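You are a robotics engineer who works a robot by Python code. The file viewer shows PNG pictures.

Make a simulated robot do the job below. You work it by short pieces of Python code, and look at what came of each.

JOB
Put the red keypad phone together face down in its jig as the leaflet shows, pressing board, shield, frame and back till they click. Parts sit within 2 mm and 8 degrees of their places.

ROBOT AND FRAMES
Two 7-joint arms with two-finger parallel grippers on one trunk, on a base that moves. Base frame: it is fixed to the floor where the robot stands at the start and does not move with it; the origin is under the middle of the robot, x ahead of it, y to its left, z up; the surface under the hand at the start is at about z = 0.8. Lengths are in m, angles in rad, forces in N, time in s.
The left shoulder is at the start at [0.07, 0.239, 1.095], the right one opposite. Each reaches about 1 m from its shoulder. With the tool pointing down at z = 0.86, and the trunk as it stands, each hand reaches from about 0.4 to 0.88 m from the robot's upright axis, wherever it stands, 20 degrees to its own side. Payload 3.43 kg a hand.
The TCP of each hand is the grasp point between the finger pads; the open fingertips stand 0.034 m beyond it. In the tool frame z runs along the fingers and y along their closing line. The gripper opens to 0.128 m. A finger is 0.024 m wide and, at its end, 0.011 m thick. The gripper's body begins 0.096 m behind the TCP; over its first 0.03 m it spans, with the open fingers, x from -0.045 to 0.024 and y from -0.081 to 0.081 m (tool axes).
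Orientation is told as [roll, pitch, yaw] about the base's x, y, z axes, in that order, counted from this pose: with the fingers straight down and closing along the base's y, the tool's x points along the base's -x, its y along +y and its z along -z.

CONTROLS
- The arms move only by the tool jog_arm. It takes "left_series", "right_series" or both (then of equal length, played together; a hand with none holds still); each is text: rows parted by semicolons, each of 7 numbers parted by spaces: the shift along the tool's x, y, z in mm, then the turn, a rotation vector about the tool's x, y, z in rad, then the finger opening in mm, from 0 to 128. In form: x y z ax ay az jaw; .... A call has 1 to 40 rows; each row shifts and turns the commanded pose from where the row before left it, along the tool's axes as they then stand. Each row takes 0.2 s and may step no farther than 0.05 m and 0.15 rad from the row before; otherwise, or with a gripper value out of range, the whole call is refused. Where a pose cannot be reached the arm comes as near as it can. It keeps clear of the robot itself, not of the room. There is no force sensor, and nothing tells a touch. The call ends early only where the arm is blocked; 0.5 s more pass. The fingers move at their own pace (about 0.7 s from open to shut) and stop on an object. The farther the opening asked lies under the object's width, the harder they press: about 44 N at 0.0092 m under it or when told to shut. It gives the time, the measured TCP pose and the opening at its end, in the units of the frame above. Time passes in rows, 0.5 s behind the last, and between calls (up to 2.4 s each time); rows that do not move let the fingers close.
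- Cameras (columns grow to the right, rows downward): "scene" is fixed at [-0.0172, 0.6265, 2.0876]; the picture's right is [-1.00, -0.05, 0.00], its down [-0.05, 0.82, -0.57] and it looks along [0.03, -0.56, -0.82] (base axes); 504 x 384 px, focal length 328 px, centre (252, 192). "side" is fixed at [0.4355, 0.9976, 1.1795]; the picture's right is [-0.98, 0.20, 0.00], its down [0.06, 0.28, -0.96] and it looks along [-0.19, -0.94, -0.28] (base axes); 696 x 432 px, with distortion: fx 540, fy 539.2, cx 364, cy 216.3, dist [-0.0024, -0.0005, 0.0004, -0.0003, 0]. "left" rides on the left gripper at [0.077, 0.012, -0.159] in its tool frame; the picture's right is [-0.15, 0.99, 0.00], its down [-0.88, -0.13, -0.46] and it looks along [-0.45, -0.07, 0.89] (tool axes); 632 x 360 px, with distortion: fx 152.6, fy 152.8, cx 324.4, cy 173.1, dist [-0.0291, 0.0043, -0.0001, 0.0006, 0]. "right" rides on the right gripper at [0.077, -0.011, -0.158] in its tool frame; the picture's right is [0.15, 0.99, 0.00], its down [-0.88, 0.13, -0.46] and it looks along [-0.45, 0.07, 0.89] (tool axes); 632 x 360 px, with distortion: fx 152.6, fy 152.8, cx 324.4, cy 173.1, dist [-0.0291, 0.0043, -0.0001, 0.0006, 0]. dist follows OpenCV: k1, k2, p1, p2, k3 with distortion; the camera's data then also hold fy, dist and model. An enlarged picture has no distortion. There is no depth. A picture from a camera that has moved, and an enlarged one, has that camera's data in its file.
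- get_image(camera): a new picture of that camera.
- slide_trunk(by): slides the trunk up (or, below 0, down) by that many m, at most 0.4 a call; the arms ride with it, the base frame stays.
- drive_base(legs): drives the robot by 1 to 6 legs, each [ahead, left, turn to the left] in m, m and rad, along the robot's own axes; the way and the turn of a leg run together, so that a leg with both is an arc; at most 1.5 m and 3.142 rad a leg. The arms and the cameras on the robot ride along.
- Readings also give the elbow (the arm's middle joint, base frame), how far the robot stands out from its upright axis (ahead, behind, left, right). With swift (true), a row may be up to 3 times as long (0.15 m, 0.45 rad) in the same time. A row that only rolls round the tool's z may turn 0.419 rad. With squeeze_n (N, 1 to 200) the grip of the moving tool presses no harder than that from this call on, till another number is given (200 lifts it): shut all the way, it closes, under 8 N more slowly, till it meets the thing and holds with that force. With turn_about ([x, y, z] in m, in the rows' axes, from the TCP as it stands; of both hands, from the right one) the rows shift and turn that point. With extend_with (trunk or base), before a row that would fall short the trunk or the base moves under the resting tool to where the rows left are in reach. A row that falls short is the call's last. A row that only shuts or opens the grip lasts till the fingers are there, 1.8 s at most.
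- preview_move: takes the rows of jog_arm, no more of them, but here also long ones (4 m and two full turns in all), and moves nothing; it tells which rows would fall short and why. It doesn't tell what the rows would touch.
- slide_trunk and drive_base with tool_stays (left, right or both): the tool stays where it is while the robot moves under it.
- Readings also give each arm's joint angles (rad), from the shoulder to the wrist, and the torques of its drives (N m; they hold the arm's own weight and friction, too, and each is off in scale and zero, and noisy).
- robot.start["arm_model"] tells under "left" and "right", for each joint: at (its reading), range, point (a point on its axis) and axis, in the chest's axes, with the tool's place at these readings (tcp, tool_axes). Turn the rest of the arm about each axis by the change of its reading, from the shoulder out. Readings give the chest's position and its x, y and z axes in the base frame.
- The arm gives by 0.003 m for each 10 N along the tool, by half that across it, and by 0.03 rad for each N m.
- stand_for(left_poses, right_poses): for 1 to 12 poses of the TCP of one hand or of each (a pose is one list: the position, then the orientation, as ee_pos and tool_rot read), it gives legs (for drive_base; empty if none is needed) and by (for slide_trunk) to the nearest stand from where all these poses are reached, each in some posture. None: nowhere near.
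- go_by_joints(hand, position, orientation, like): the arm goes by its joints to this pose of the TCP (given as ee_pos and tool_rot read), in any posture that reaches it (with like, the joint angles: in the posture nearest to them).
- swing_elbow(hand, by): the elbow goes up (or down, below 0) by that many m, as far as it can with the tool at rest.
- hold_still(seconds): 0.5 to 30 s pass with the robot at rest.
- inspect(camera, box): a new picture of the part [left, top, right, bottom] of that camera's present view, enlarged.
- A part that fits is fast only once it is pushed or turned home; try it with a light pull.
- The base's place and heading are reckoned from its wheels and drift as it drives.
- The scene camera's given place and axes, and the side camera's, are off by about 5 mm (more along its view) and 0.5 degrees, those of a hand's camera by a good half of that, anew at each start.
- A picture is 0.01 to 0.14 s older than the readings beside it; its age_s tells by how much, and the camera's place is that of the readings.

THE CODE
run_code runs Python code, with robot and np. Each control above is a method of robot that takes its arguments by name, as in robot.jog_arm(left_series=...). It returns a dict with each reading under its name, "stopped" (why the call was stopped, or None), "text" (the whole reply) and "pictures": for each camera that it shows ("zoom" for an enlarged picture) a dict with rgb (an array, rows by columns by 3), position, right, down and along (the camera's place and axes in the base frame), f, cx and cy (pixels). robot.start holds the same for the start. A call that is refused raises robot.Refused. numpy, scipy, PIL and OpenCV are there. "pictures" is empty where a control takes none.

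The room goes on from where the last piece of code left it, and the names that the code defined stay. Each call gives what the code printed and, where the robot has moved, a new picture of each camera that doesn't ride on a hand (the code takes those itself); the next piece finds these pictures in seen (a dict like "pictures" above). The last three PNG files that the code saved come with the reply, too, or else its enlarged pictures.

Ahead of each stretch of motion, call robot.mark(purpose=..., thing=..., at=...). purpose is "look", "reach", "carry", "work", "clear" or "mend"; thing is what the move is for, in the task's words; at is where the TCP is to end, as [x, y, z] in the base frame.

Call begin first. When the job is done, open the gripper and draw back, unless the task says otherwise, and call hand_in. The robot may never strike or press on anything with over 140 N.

Request:
begin()

```text
The code runs in /workdir/runs/start0.
t: 0.0
left_ee_pos: [0.6776, 0.1097, 1.0727]
left_tool_rot: [0.003, 0.001, 0.002]
left_opening: 0.1281
left_joint angles: [1.716, 0.325, -1.194, 1.288, 1.587, -2.012, 0.993]
left_joint torques: [26.45, -1.04, 8.95, 2.36, 0.34, -0.42, -0.14]
left_elbow: [0.4798, 0.3485, 1.1676]
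right_ee_pos: [0.4588, -0.2507, 1.1216]
right_tool_rot: [0.0, 0.0, 0.001]
right_opening: 0.128
right_joint angles: [1.885, 0.829, -1.176, 2.028, -1.065, 2.009, -1.784]
right_joint torques: [20.35, -2.52, 7.53, -3.19, 0.04, -0.01, 0.02]
right_elbow: [0.3638, -0.5316, 1.2031]
trunk travel left (down, up): [-0.575, 0.365]
robot x, y, heading: [-0.0008, 0.0022, 0.004]
stands out: [0.735, 0.299, 0.432, 0.616]
chest position: [0.0049, -0.0008, 1.0941]
chest axes: [[1.0, 0.0, -0.0044], [0.0, 1.0, 0.0008], [0.0044, -0.0008, 1.0]]
at 0 s; pictures: scene, side
```

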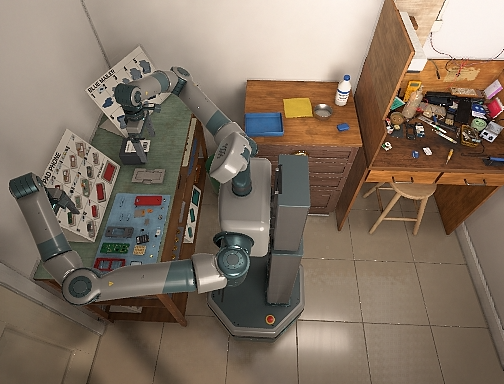

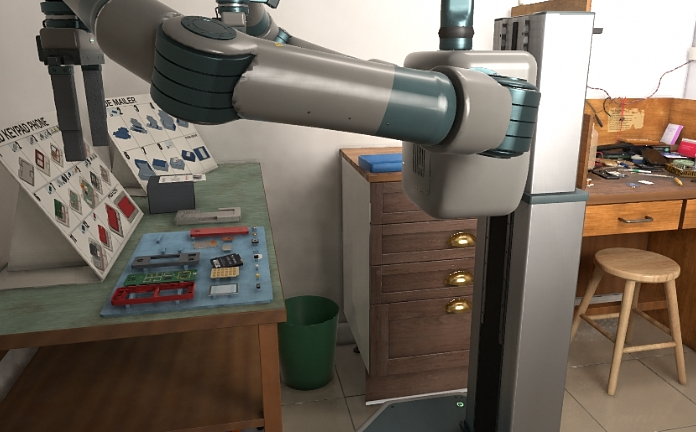

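```python
from PIL import Image
import cv2, os
print(robot.start.keys())
print(robot.start['arm_model'])
def save(p,name,scale=1):
    im=Image.fromarray(p['rgb'])
    if scale!=1: im=im.resize((int(im.width*scale),int(im.height*scale)),Image.LANCZOS)
    im.save(name)
L=robot.get_image(camera='left'); R=robot.get_image(camera='right')
print(L.keys(), L['pictures'].keys())
pl=L['pictures']['left']; pr=R['pictures']['right']
print({k:v for k,v in pl.items() if k!='rgb'})
save(pl,'l.png',2); save(pr,'r.png',2)
z=robot.inspect(camera='scene',box=[30,120,200,290])['pictures']['zoom']
print({k:v for k,v in z.items() if k!='rgb'}, z['rgb'].shape)
save(z,'z.png')
```

```text
dict_keys(['stopped', 'text', 't', 'left_ee_pos', 'left_tool_rot', 'left_opening', 'left_joint angles', 'left_joint torques', 'left_elbow', 'right_ee_pos', 'right_tool_rot', 'right_opening', 'right_joint angles', 'right_joint torques', 'right_elbow', 'trunk travel left (down, up)', 'robot x, y, heading', 'stands out', 'chest position', 'chest axes', 'pictures', 'arm_model'])
{'left': {'at': [1.71566, 0.32515, -1.19381, 1.28735, 1.58703, -2.01271, 0.99257], 'range': [[-1.15192, 2.96706], [-0.40143, 2.56563], [-2.56563, 2.56563], [0.03491, 2.51327], [-2.86234, 2.86234], [-2.00713, 2.00713], [-3.00197, 3.00197]], 'point': [[0.0652, 0.1641, 0.0005], [0.0652, 0.2403, 0.0005], [0.1856, 0.2814, 0.0185], [0.4744, 0.3484, 0.0741], [0.5546, 0.285, 0.1213], [0.667, 0.1119, 0.2201], [0.6675, 0.1119, 0.1651]], 'axis': [[0.0, -1.0, 0.0008], [-0.1487, 0.0008, 0.9889], [-0.9371, -0.3195, -0.1407], [0.2545, -0.3495, -0.9017], [-0.4914, 0.7563, -0.4319], [-0.8369, -0.5473, -0.0061], [-0.0077, 0.0006, 1.0]], 'slides': [False, False, False, False, False, False, False], 'tcp': [0.6689, 0.1118, -0.0159], 'tool_axes': [[-1.0, -0.001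, -0.0077], [-0.001, 1.0, -0.0006], [0.0077, -0.0006, -1.0]]}, 'right': {'at': [1.88548, 0.82955, -1.17583, 2.0286, -1.06413, 2.00905, -1.78408], 'range': [[-1.15192, 2.96706], [-0.40143, 2.56563], [-2.56563, 2.56563], [0.03491, 2.51327], [-2.86234, 2.86234], [-2.00713, 2.00713], [-3.00197, 3.00197]], 'point': [[0.0652, -0.1624, 0.0008], [0.0652, -0.2386, 0.0008], [0.1476, -0.3334, 0.0281], [0.357, -0.5342, 0.1107], [0.4037, -0.4514, 0.171], [0.4468, -0.2487, 0.2683], [0.4472, -0.2488, 0.2133]], 'axis': [[0.0, -1.0, 0.0008], [0.3136, -0.0007, -0.9495], [0.6412, -0.7374, 0.2123], [-0.5589, -0.2592, 0.7877], [0.1883, 0.8854, 0.425], [-0.9773, 0.2117, -0.0079], [0.0078, -0.001, -1.0]], 'slides': [False, False, False, False, False, False, False], 'tcp': [0.4486, -0.249, 0.0323], 'tool_axes': [[-1.0, 0.0, -0.0078], [0.0, 1.0, -0.001], [0.0078, -0.001, -1.0]]}}
dict_keys(['stopped', 'text', 'taken', 'pictures']) dict_keys(['left'])
{'position': array([0.6004, 0.1232, 1.2322]), 'right': array([ 1.460e-01,  9.893e-01, -1.000e-04]), 'down': array([ 0.8813, -0.13  ,  0.4542]), 'along': array([ 0.4492, -0.0664, -0.891 ]), 'f': 152.6, 'cx': 324.4, 'cy': 173.1, 'fy': 152.8, 'dist': array([-0.0291,  0.0043, -0.0001,  0.0006,  0.    ]), 'model': 'radial', 'age_s': 0.127}
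{'position': array([-0.0172,  0.6265,  2.0876]), 'right': array([-0.9985, -0.0547,  0.    ]), 'down': array([-0.0451,  0.8234, -0.5656]), 'along': array([ 0.0309, -0.5647, -0.8247]), 'f': 740.8, 'cx': 561.5, 'cy': 162.6, 'age_s': 0.118} (384, 504, 3)
at 0 s; pictures: l.png, r.png, z.png
```

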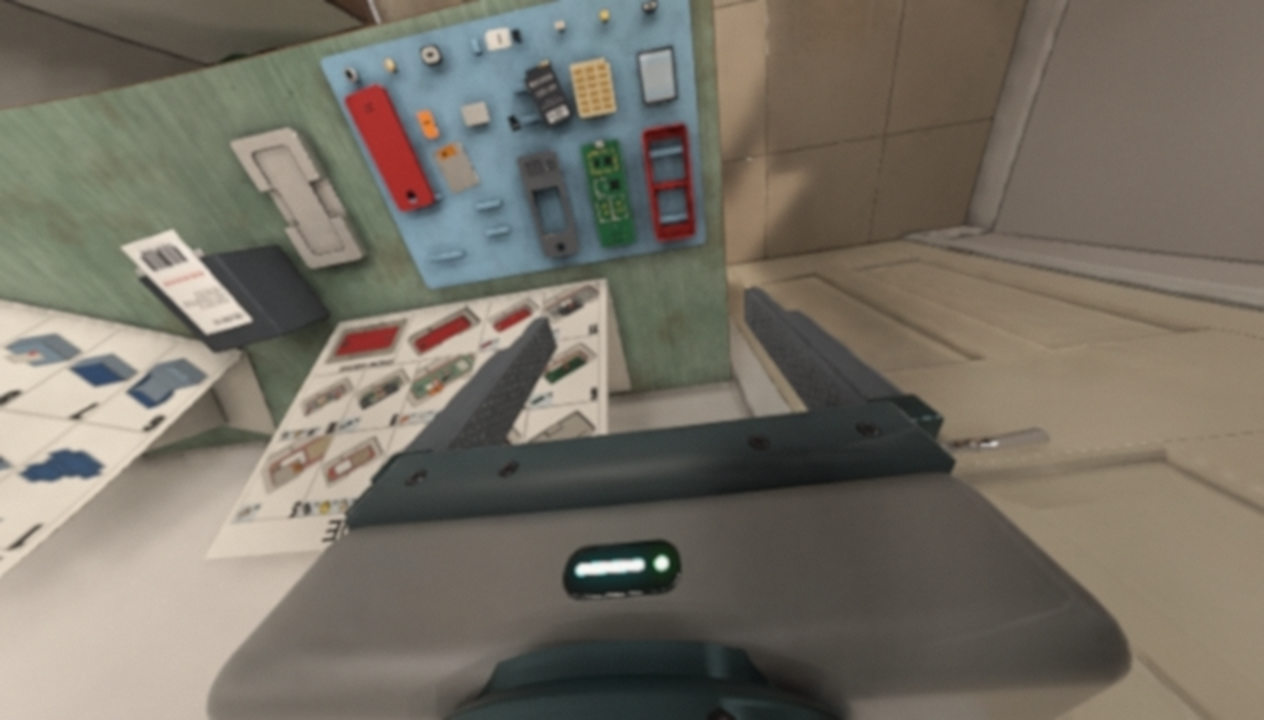

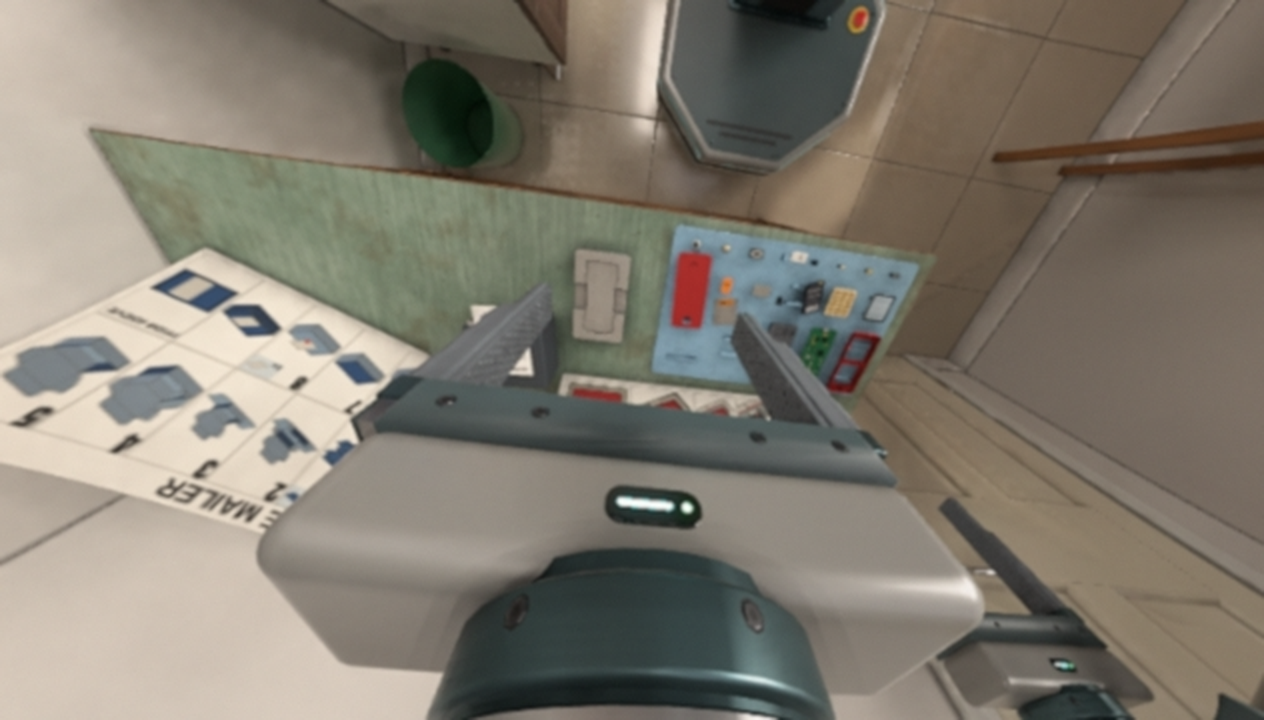

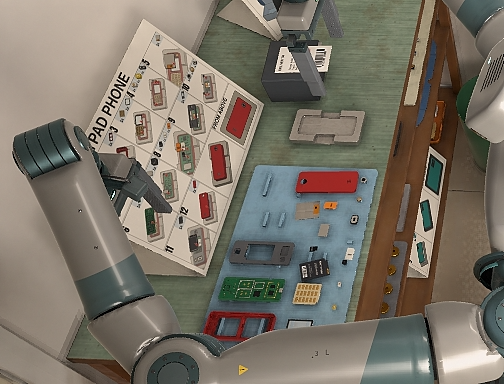

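```python
def insp(cam,box,name=None,scale=2):
    z=robot.inspect(camera=cam,box=box)['pictures']['zoom']
    if name: save(z,name,scale)
    return z
z=insp('scene',[35,120,125,200],'a.png',2.5)
z=insp('scene',[35,170,125,250],'b.png',2.5)
z=insp('side',[0,110,150,290],'c.png',2.5)
```

```text
at 0 s; pictures: a.png, b.png, c.png
```

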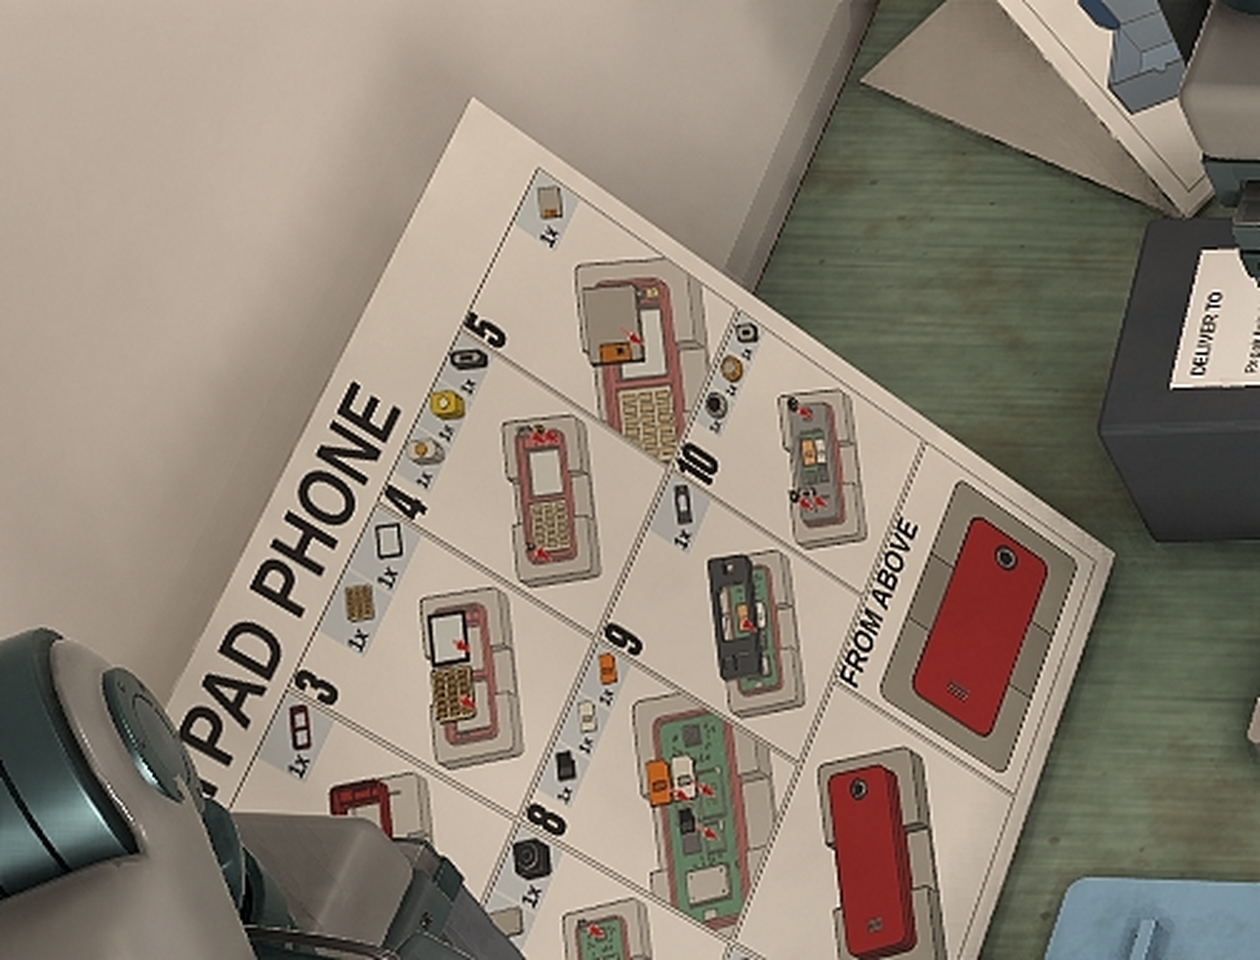

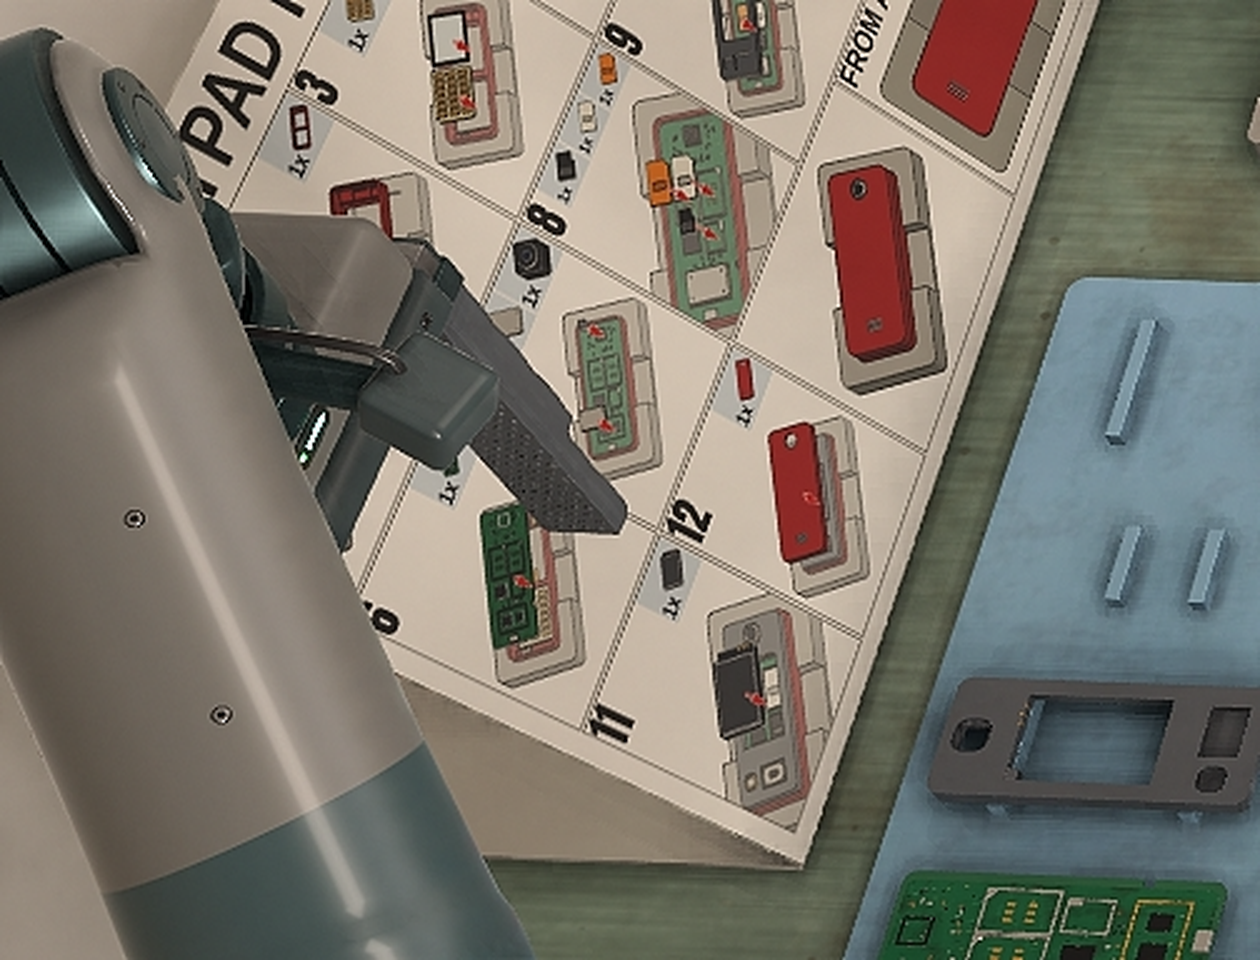

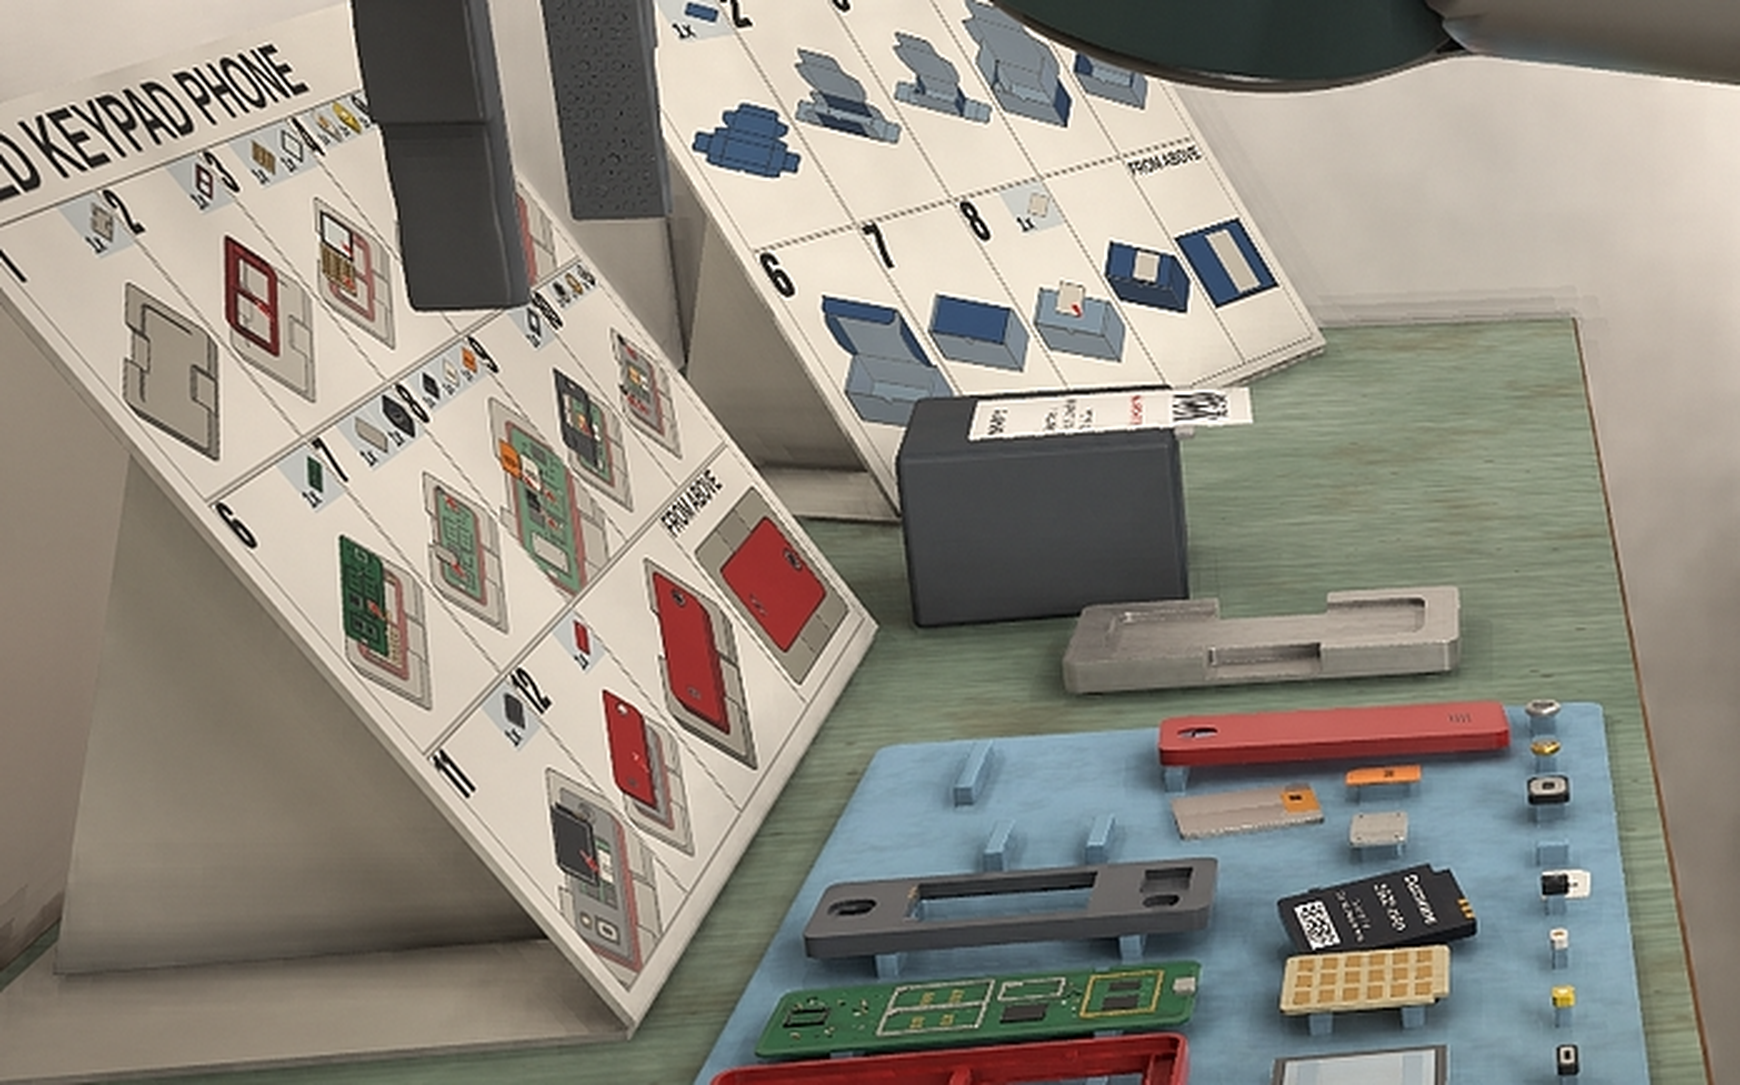

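```python
z=insp('scene',[95,185,179,249],'a.png',2.5)
z=insp('scene',[85,225,169,289],'b.png',2.5)
z=insp('side',[165,215,281,287],'c.png',2)
```

```text
at 0 s; pictures: a.png, b.png, c.png
```

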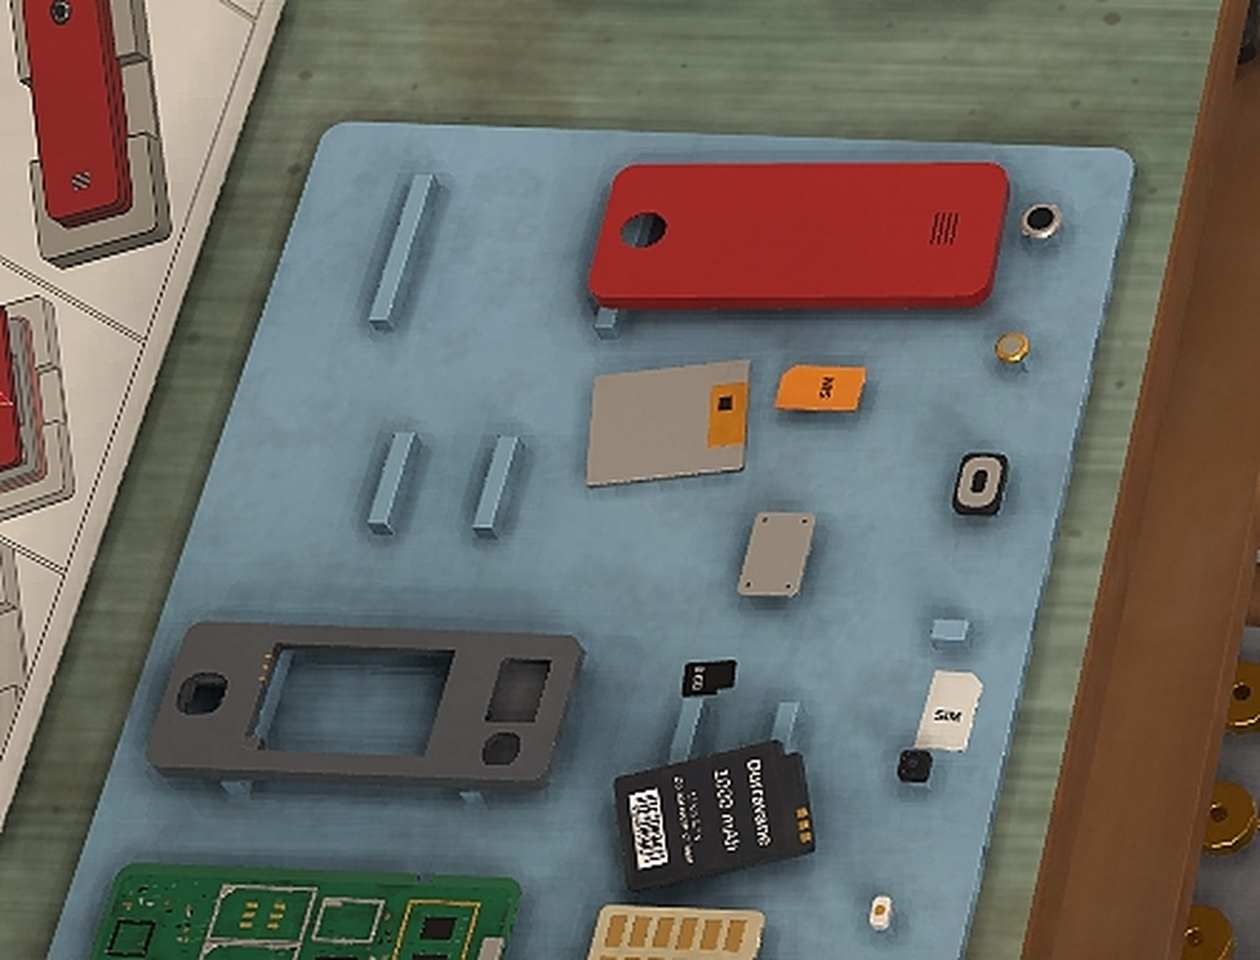

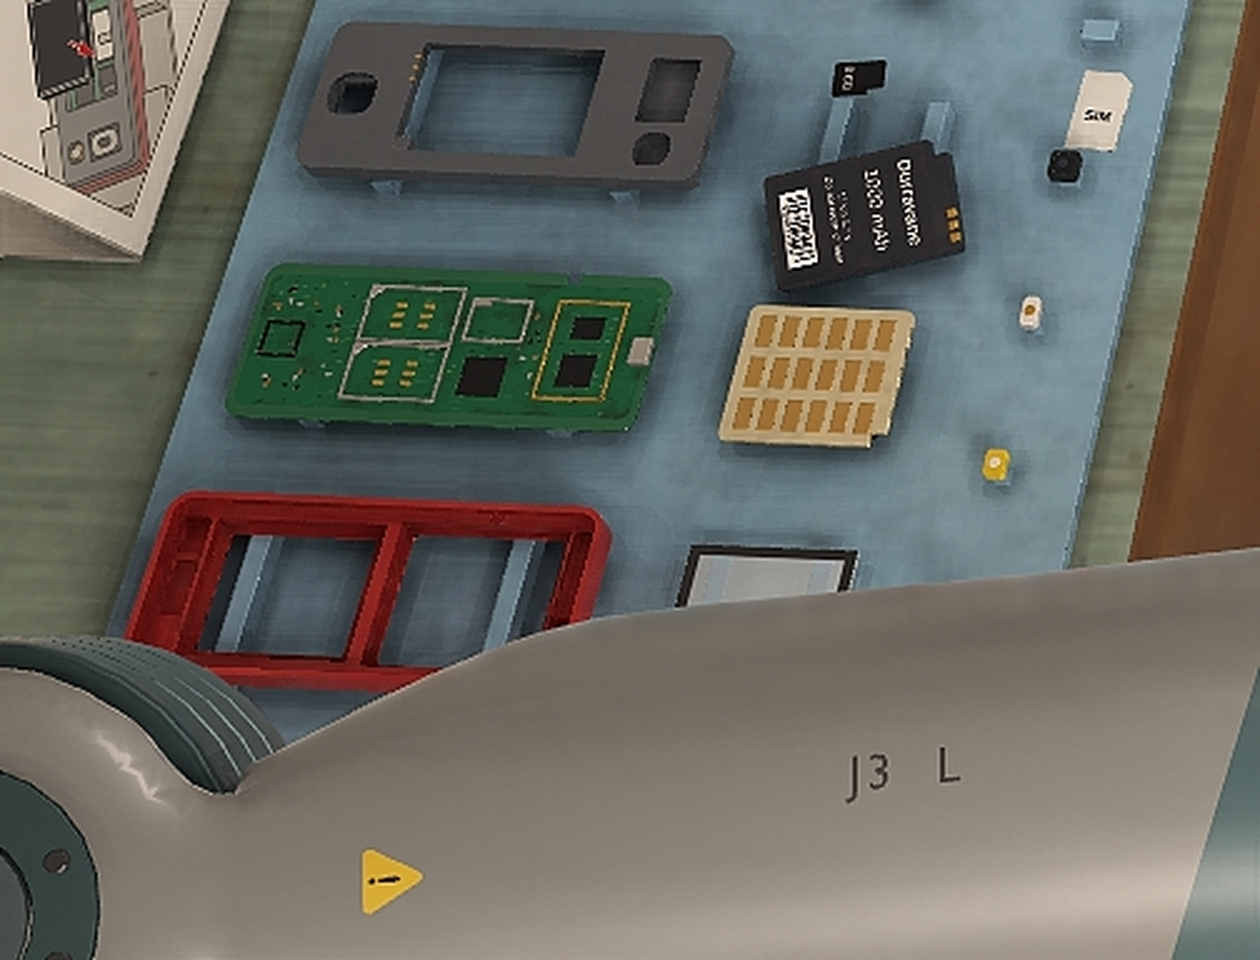

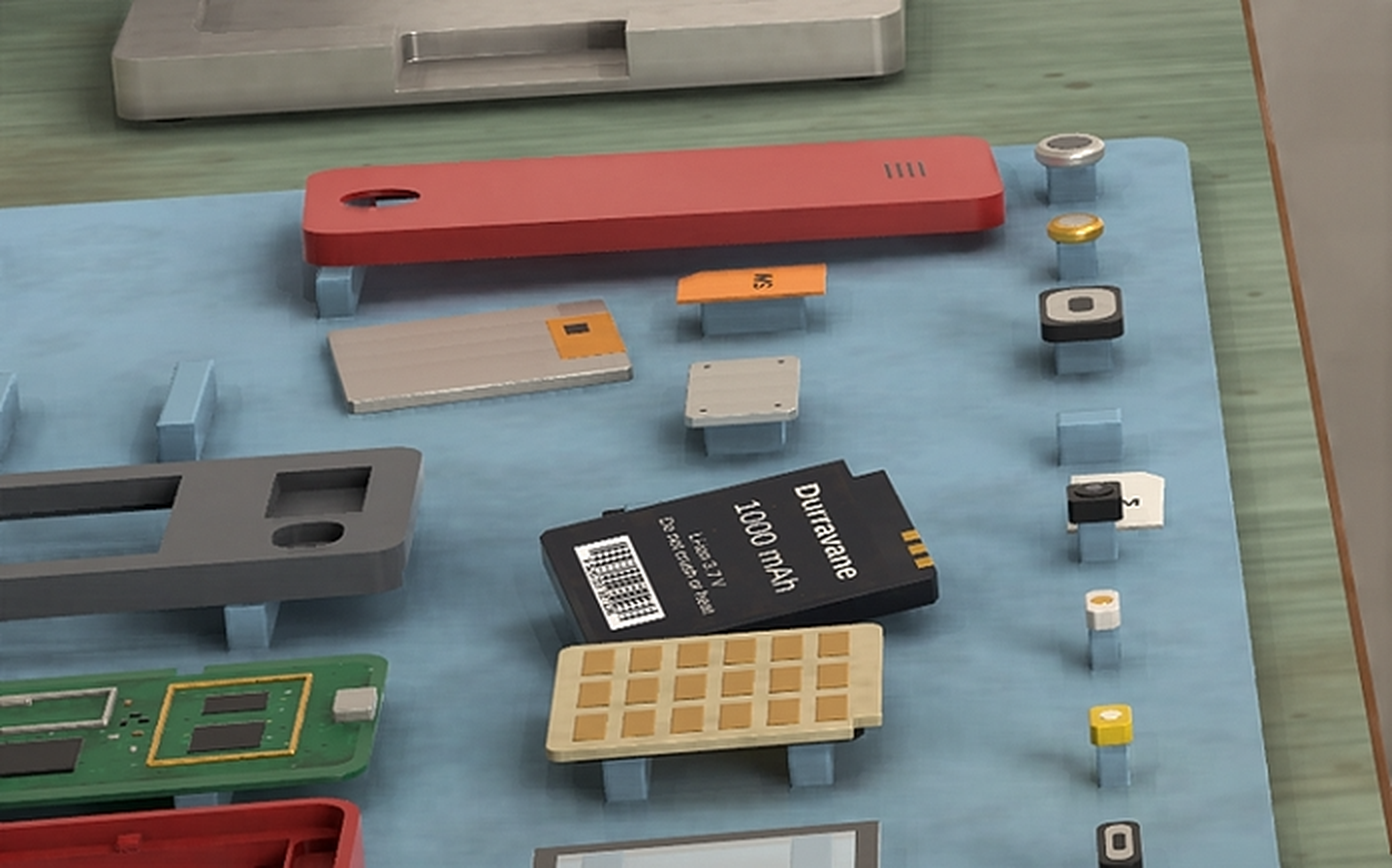

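```python
import numpy as np, cv2, pickle
from scipy.spatial.transform import Rotation as Rot
from scipy.optimize import least_squares
np.set_printoptions(precision=4,suppress=True,linewidth=160)
SZ={'scene':(504,384),'side':(696,432),'left':(632,360),'right':(632,360)}
def Rcam(p):
    M=np.array([p['right'],p['down'],p['along']],float)
    u,s,vt=np.linalg.svd(M); return u@vt
def proj(p,X):
    X=np.asarray(X,float); c=(X-p['position'])@Rcam(p).T
    x=c[...,0]/c[...,2]; y=c[...,1]/c[...,2]
    if p.get('dist') is not None:
        k1,k2,p1,p2,k3=p['dist']; r2=x*x+y*y; d=1+k1*r2+k2*r2*r2+k3*r2**3
        x,y=x*d+2*p1*x*y+p2*(r2+2*x*x), y*d+p1*(r2+2*y*y)+2*p2*x*y
    return np.stack([p['f']*x+p['cx'],p.get('fy',p['f'])*y+p['cy']],-1)
def ray(p,uv):
    uv=np.asarray(uv,float)
    d=np.stack([(uv[...,0]-p['cx'])/p['f'],(uv[...,1]-p['cy'])/p.get('fy',p['f']),np.ones(uv.shape[:-1])],-1)@Rcam(p)
    return d/np.linalg.norm(d,axis=-1,keepdims=True)
def onz(p,uv,z):
    d=ray(p,uv); t=(z-p['position'][2])/d[...,2]
    return p['position']+d*t[...,None]
def tri(obs):
    A=np.zeros((3,3)); b=np.zeros(3)
    for p,uv in obs:
        d=ray(p,uv); M=np.eye(3)-np.outer(d,d); A+=M; b+=M@p['position']
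    X=np.linalg.solve(A,b)
    return X,[float(np.linalg.norm(np.cross(ray(p,uv),X-p['position']))) for p,uv in obs]
def zoom(cam,cx,cy,k=6):
    W,H=SZ[cam]; w=W/k; h=H/k
    l=min(max(cx-w/2,0),W-w); t=min(max(cy-h/2,0),H-h)
    return robot.inspect(camera=cam,box=[l,t,l+w,t+h])['pictures']['zoom']
for cam,c in (('scene',(80,170)),('side',(60,200)),('left',(300,70)),('left',(200,180))):
    z=zoom(cam,*c); print(cam,{k:v for k,v in z.items() if k!='rgb'},z['rgb'].shape)
print({k:v for k,v in robot.start['pictures']['side'].items() if k!='rgb'})
save(z,'a.png',2)
z=zoom('left',300,70); save(z,'b.png',2)
```

```text
scene {'position': array([-0.0172,  0.6265,  2.0876]), 'right': array([-0.9985, -0.0547,  0.    ]), 'down': array([-0.0451,  0.8234, -0.5656]), 'along': array([ 0.0309, -0.5647, -0.8247]), 'f': 1967.8, 'cx': 1284.0, 'cy': 324.0, 'age_s': 0.118} (384, 504, 3)
side {'position': array([0.4355, 0.9976, 1.1795]), 'right': array([-0.9795,  0.2014,  0.    ]), 'down': array([ 0.057 ,  0.2772, -0.9591]), 'along': array([-0.1931, -0.9395, -0.283 ]), 'f': 3234.3, 'cx': 2169.4, 'cy': 315.4, 'age_s': 0.119} (434, 696, 3)
left {'position': array([0.6004, 0.1232, 1.2322]), 'right': array([ 0.146 ,  0.9893, -0.0001]), 'down': array([ 0.8813, -0.13  ,  0.4542]), 'along': array([ 0.4492, -0.0664, -0.891 ]), 'f': 865.8, 'cx': 459.1, 'cy': 774.5, 'age_s': 0.127} (357, 632, 3)
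left {'position': array([0.6004, 0.1232, 1.2322]), 'right': array([ 0.146 ,  0.9893, -0.0001]), 'down': array([ 0.8813, -0.13  ,  0.4542]), 'along': array([ 0.4492, -0.0664, -0.891 ]), 'f': 864.6, 'cx': 1040.9, 'cy': 138.1, 'age_s': 0.127} (357, 632, 3)
{'position': array([0.4355, 0.9976, 1.1795]), 'right': array([-0.9795,  0.2014,  0.    ]), 'down': array([ 0.057 ,  0.2772, -0.9591]), 'along': array([-0.1931, -0.9395, -0.283 ]), 'f': 540.0, 'cx': 364.0, 'cy': 216.3, 'fy': 539.2, 'dist': array([-0.0024, -0.0005,  0.0004, -0.0003,  0.    ]), 'model': 'radial', 'age_s': 0.119}
at 0 s; pictures: a.png, b.png
```

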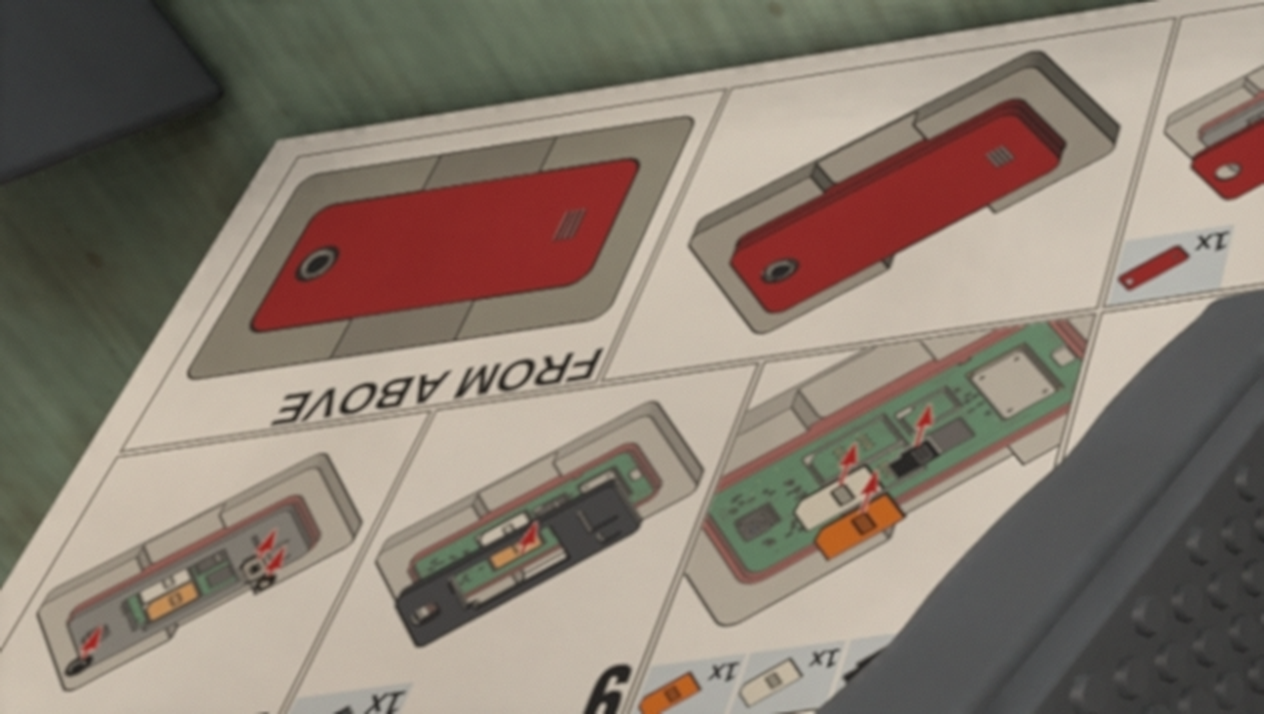

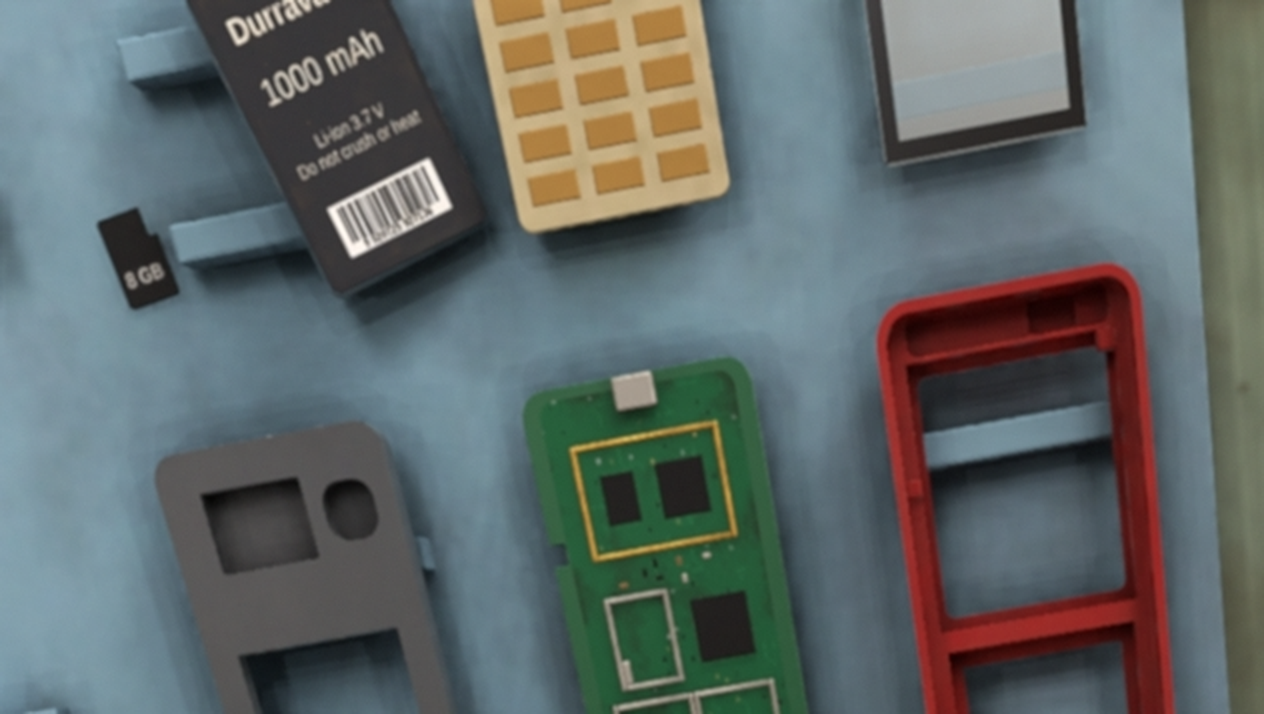

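```python
def tiles(cam,box,k=6,ov=0.15):
    W,H=SZ[cam]; w=W/k; h=H/k
    l,t,r,b=box; l=max(l,0);t=max(t,0);r=min(r,W);b=min(b,H)
    nx=max(1,int(np.ceil((r-l-w)/(w*(1-ov))))+1); ny=max(1,int(np.ceil((b-t-h)/(h*(1-ov))))+1)
    xs=np.linspace(l+w/2,r-w/2,nx) if nx>1 else [(l+r)/2]
    ys=np.linspace(t+h/2,b-h/2,ny) if ny>1 else [(t+b)/2]
    return [zoom(cam,x,y,k) for y in ys for x in xs]
def render(T,X,interp=cv2.INTER_CUBIC):
    out=np.zeros(X.shape[:2]+(3,),np.uint8); best=np.full(X.shape[:2],0.0)
    for p in T:
        uv=proj(p,X); H,W=p['rgb'].shape[:2]
        m=np.minimum(np.minimum(uv[...,0],W-uv[...,0]),np.minimum(uv[...,1],H-uv[...,1]))
        m[((X-p['position'])@p['along'])<=0]=-1
        s=m>best
        if not s.any(): continue
        im=cv2.remap(p['rgb'],(uv[...,0]-0.5).astype(np.float32),(uv[...,1]-0.5).astype(np.float32),interp,borderMode=cv2.BORDER_REPLICATE)
        out[s]=im[s]; best[s]=m[s]
    return out
def plane(o,u,v,w,h,res):
    a=(np.arange(int(round(w/res)))+0.5)*res; b=(np.arange(int(round(h/res)))+0.5)*res
    return np.asarray(o)+a[None,:,None]*np.asarray(u)+b[:,None,None]*np.asarray(v)
S0={}
S0['scene']=tiles('scene',[35,125,185,290])
S0['side']=tiles('side',[0,110,290,325])
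S0['left']=tiles('left',[90,0,380,280])
S0['right']=tiles('right',[270,100,470,215])
print({k:len(v) for k,v in S0.items()})
P0={'scene':robot.start['pictures']['scene'],'side':robot.start['pictures']['side'],'left':pl,'right':pr}
# leaflet corners from zoom pictures a (scene) and c (side)
za=robot.inspect(camera='scene',box=[35,120,125,200])['pictures']['zoom']
zb=robot.inspect(camera='scene',box=[35,170,125,250])['pictures']['zoom']
zc=robot.inspect(camera='side',box=[0,110,150,290])['pictures']['zoom']
BR=tri([(za,np.array([1114,553])/2.5),(zc,np.array([878,627])/2.5)])
BL=tri([(zb,np.array([803,866])/2.5),(zc,np.array([632,1034])/2.5)])
print(BR,BL)
zl=zoom('left',200,180)
print(tri([(za,np.array([1114,553])/2.5),(zl,np.array([277,141])/2)]))
print(tri([(za,np.array([473,98])/2.5),({**pl,'dist':None},np.array([207,557])/2)]))
```

```text
{'scene': 6, 'side': 12, 'left': 24, 'right': 9}
(array([ 0.7071, -0.3769,  0.8023]), [0.00607022960285275, 0.0060702296028528864]) (array([0.7038, 0.0412, 0.7966]), [0.006336856358482183, 0.006336856358482321])
(array([ 0.704 , -0.3793,  0.8011]), [0.0033181387555278746, 0.003318138755528048])
(array([ 0.8674, -0.3862,  1.0456]), [0.004206834805727529, 0.004206834805727505])
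at 0 s; pictures: 068_zoom.png, 069_zoom.png, 070_zoom.png
```

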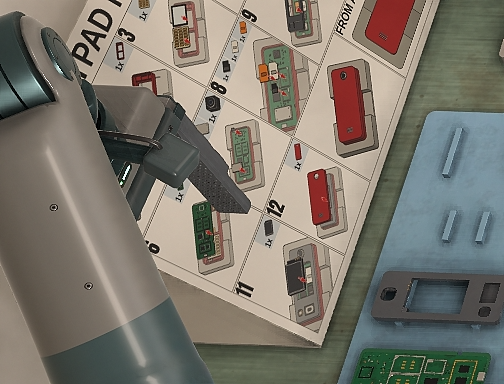

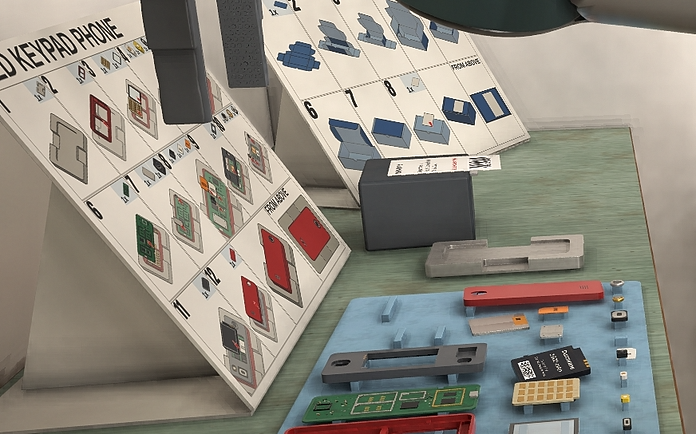

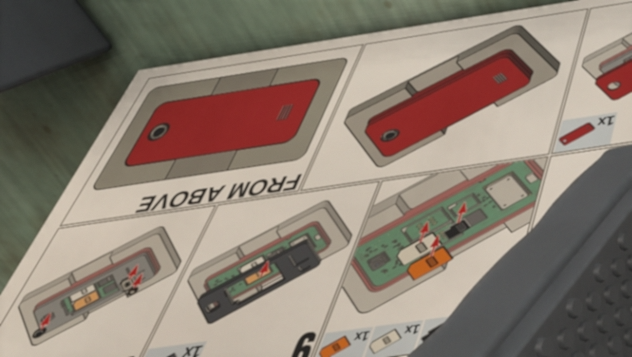

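```python
up=np.array([np.cos(np.radians(55)),0,np.sin(np.radians(55))])
o=np.array([0.705,0.06,0.80])+up*0.31
X=plane(o,[0,-1,0],-up,0.46,0.325,0.00028)
for c in ('scene','side','left'):
    Image.fromarray(render(S0[c],X)).save(f'leaf_{c}.png')
```

```text
at 0 s; pictures: leaf_scene.png, leaf_side.png, leaf_left.png
```

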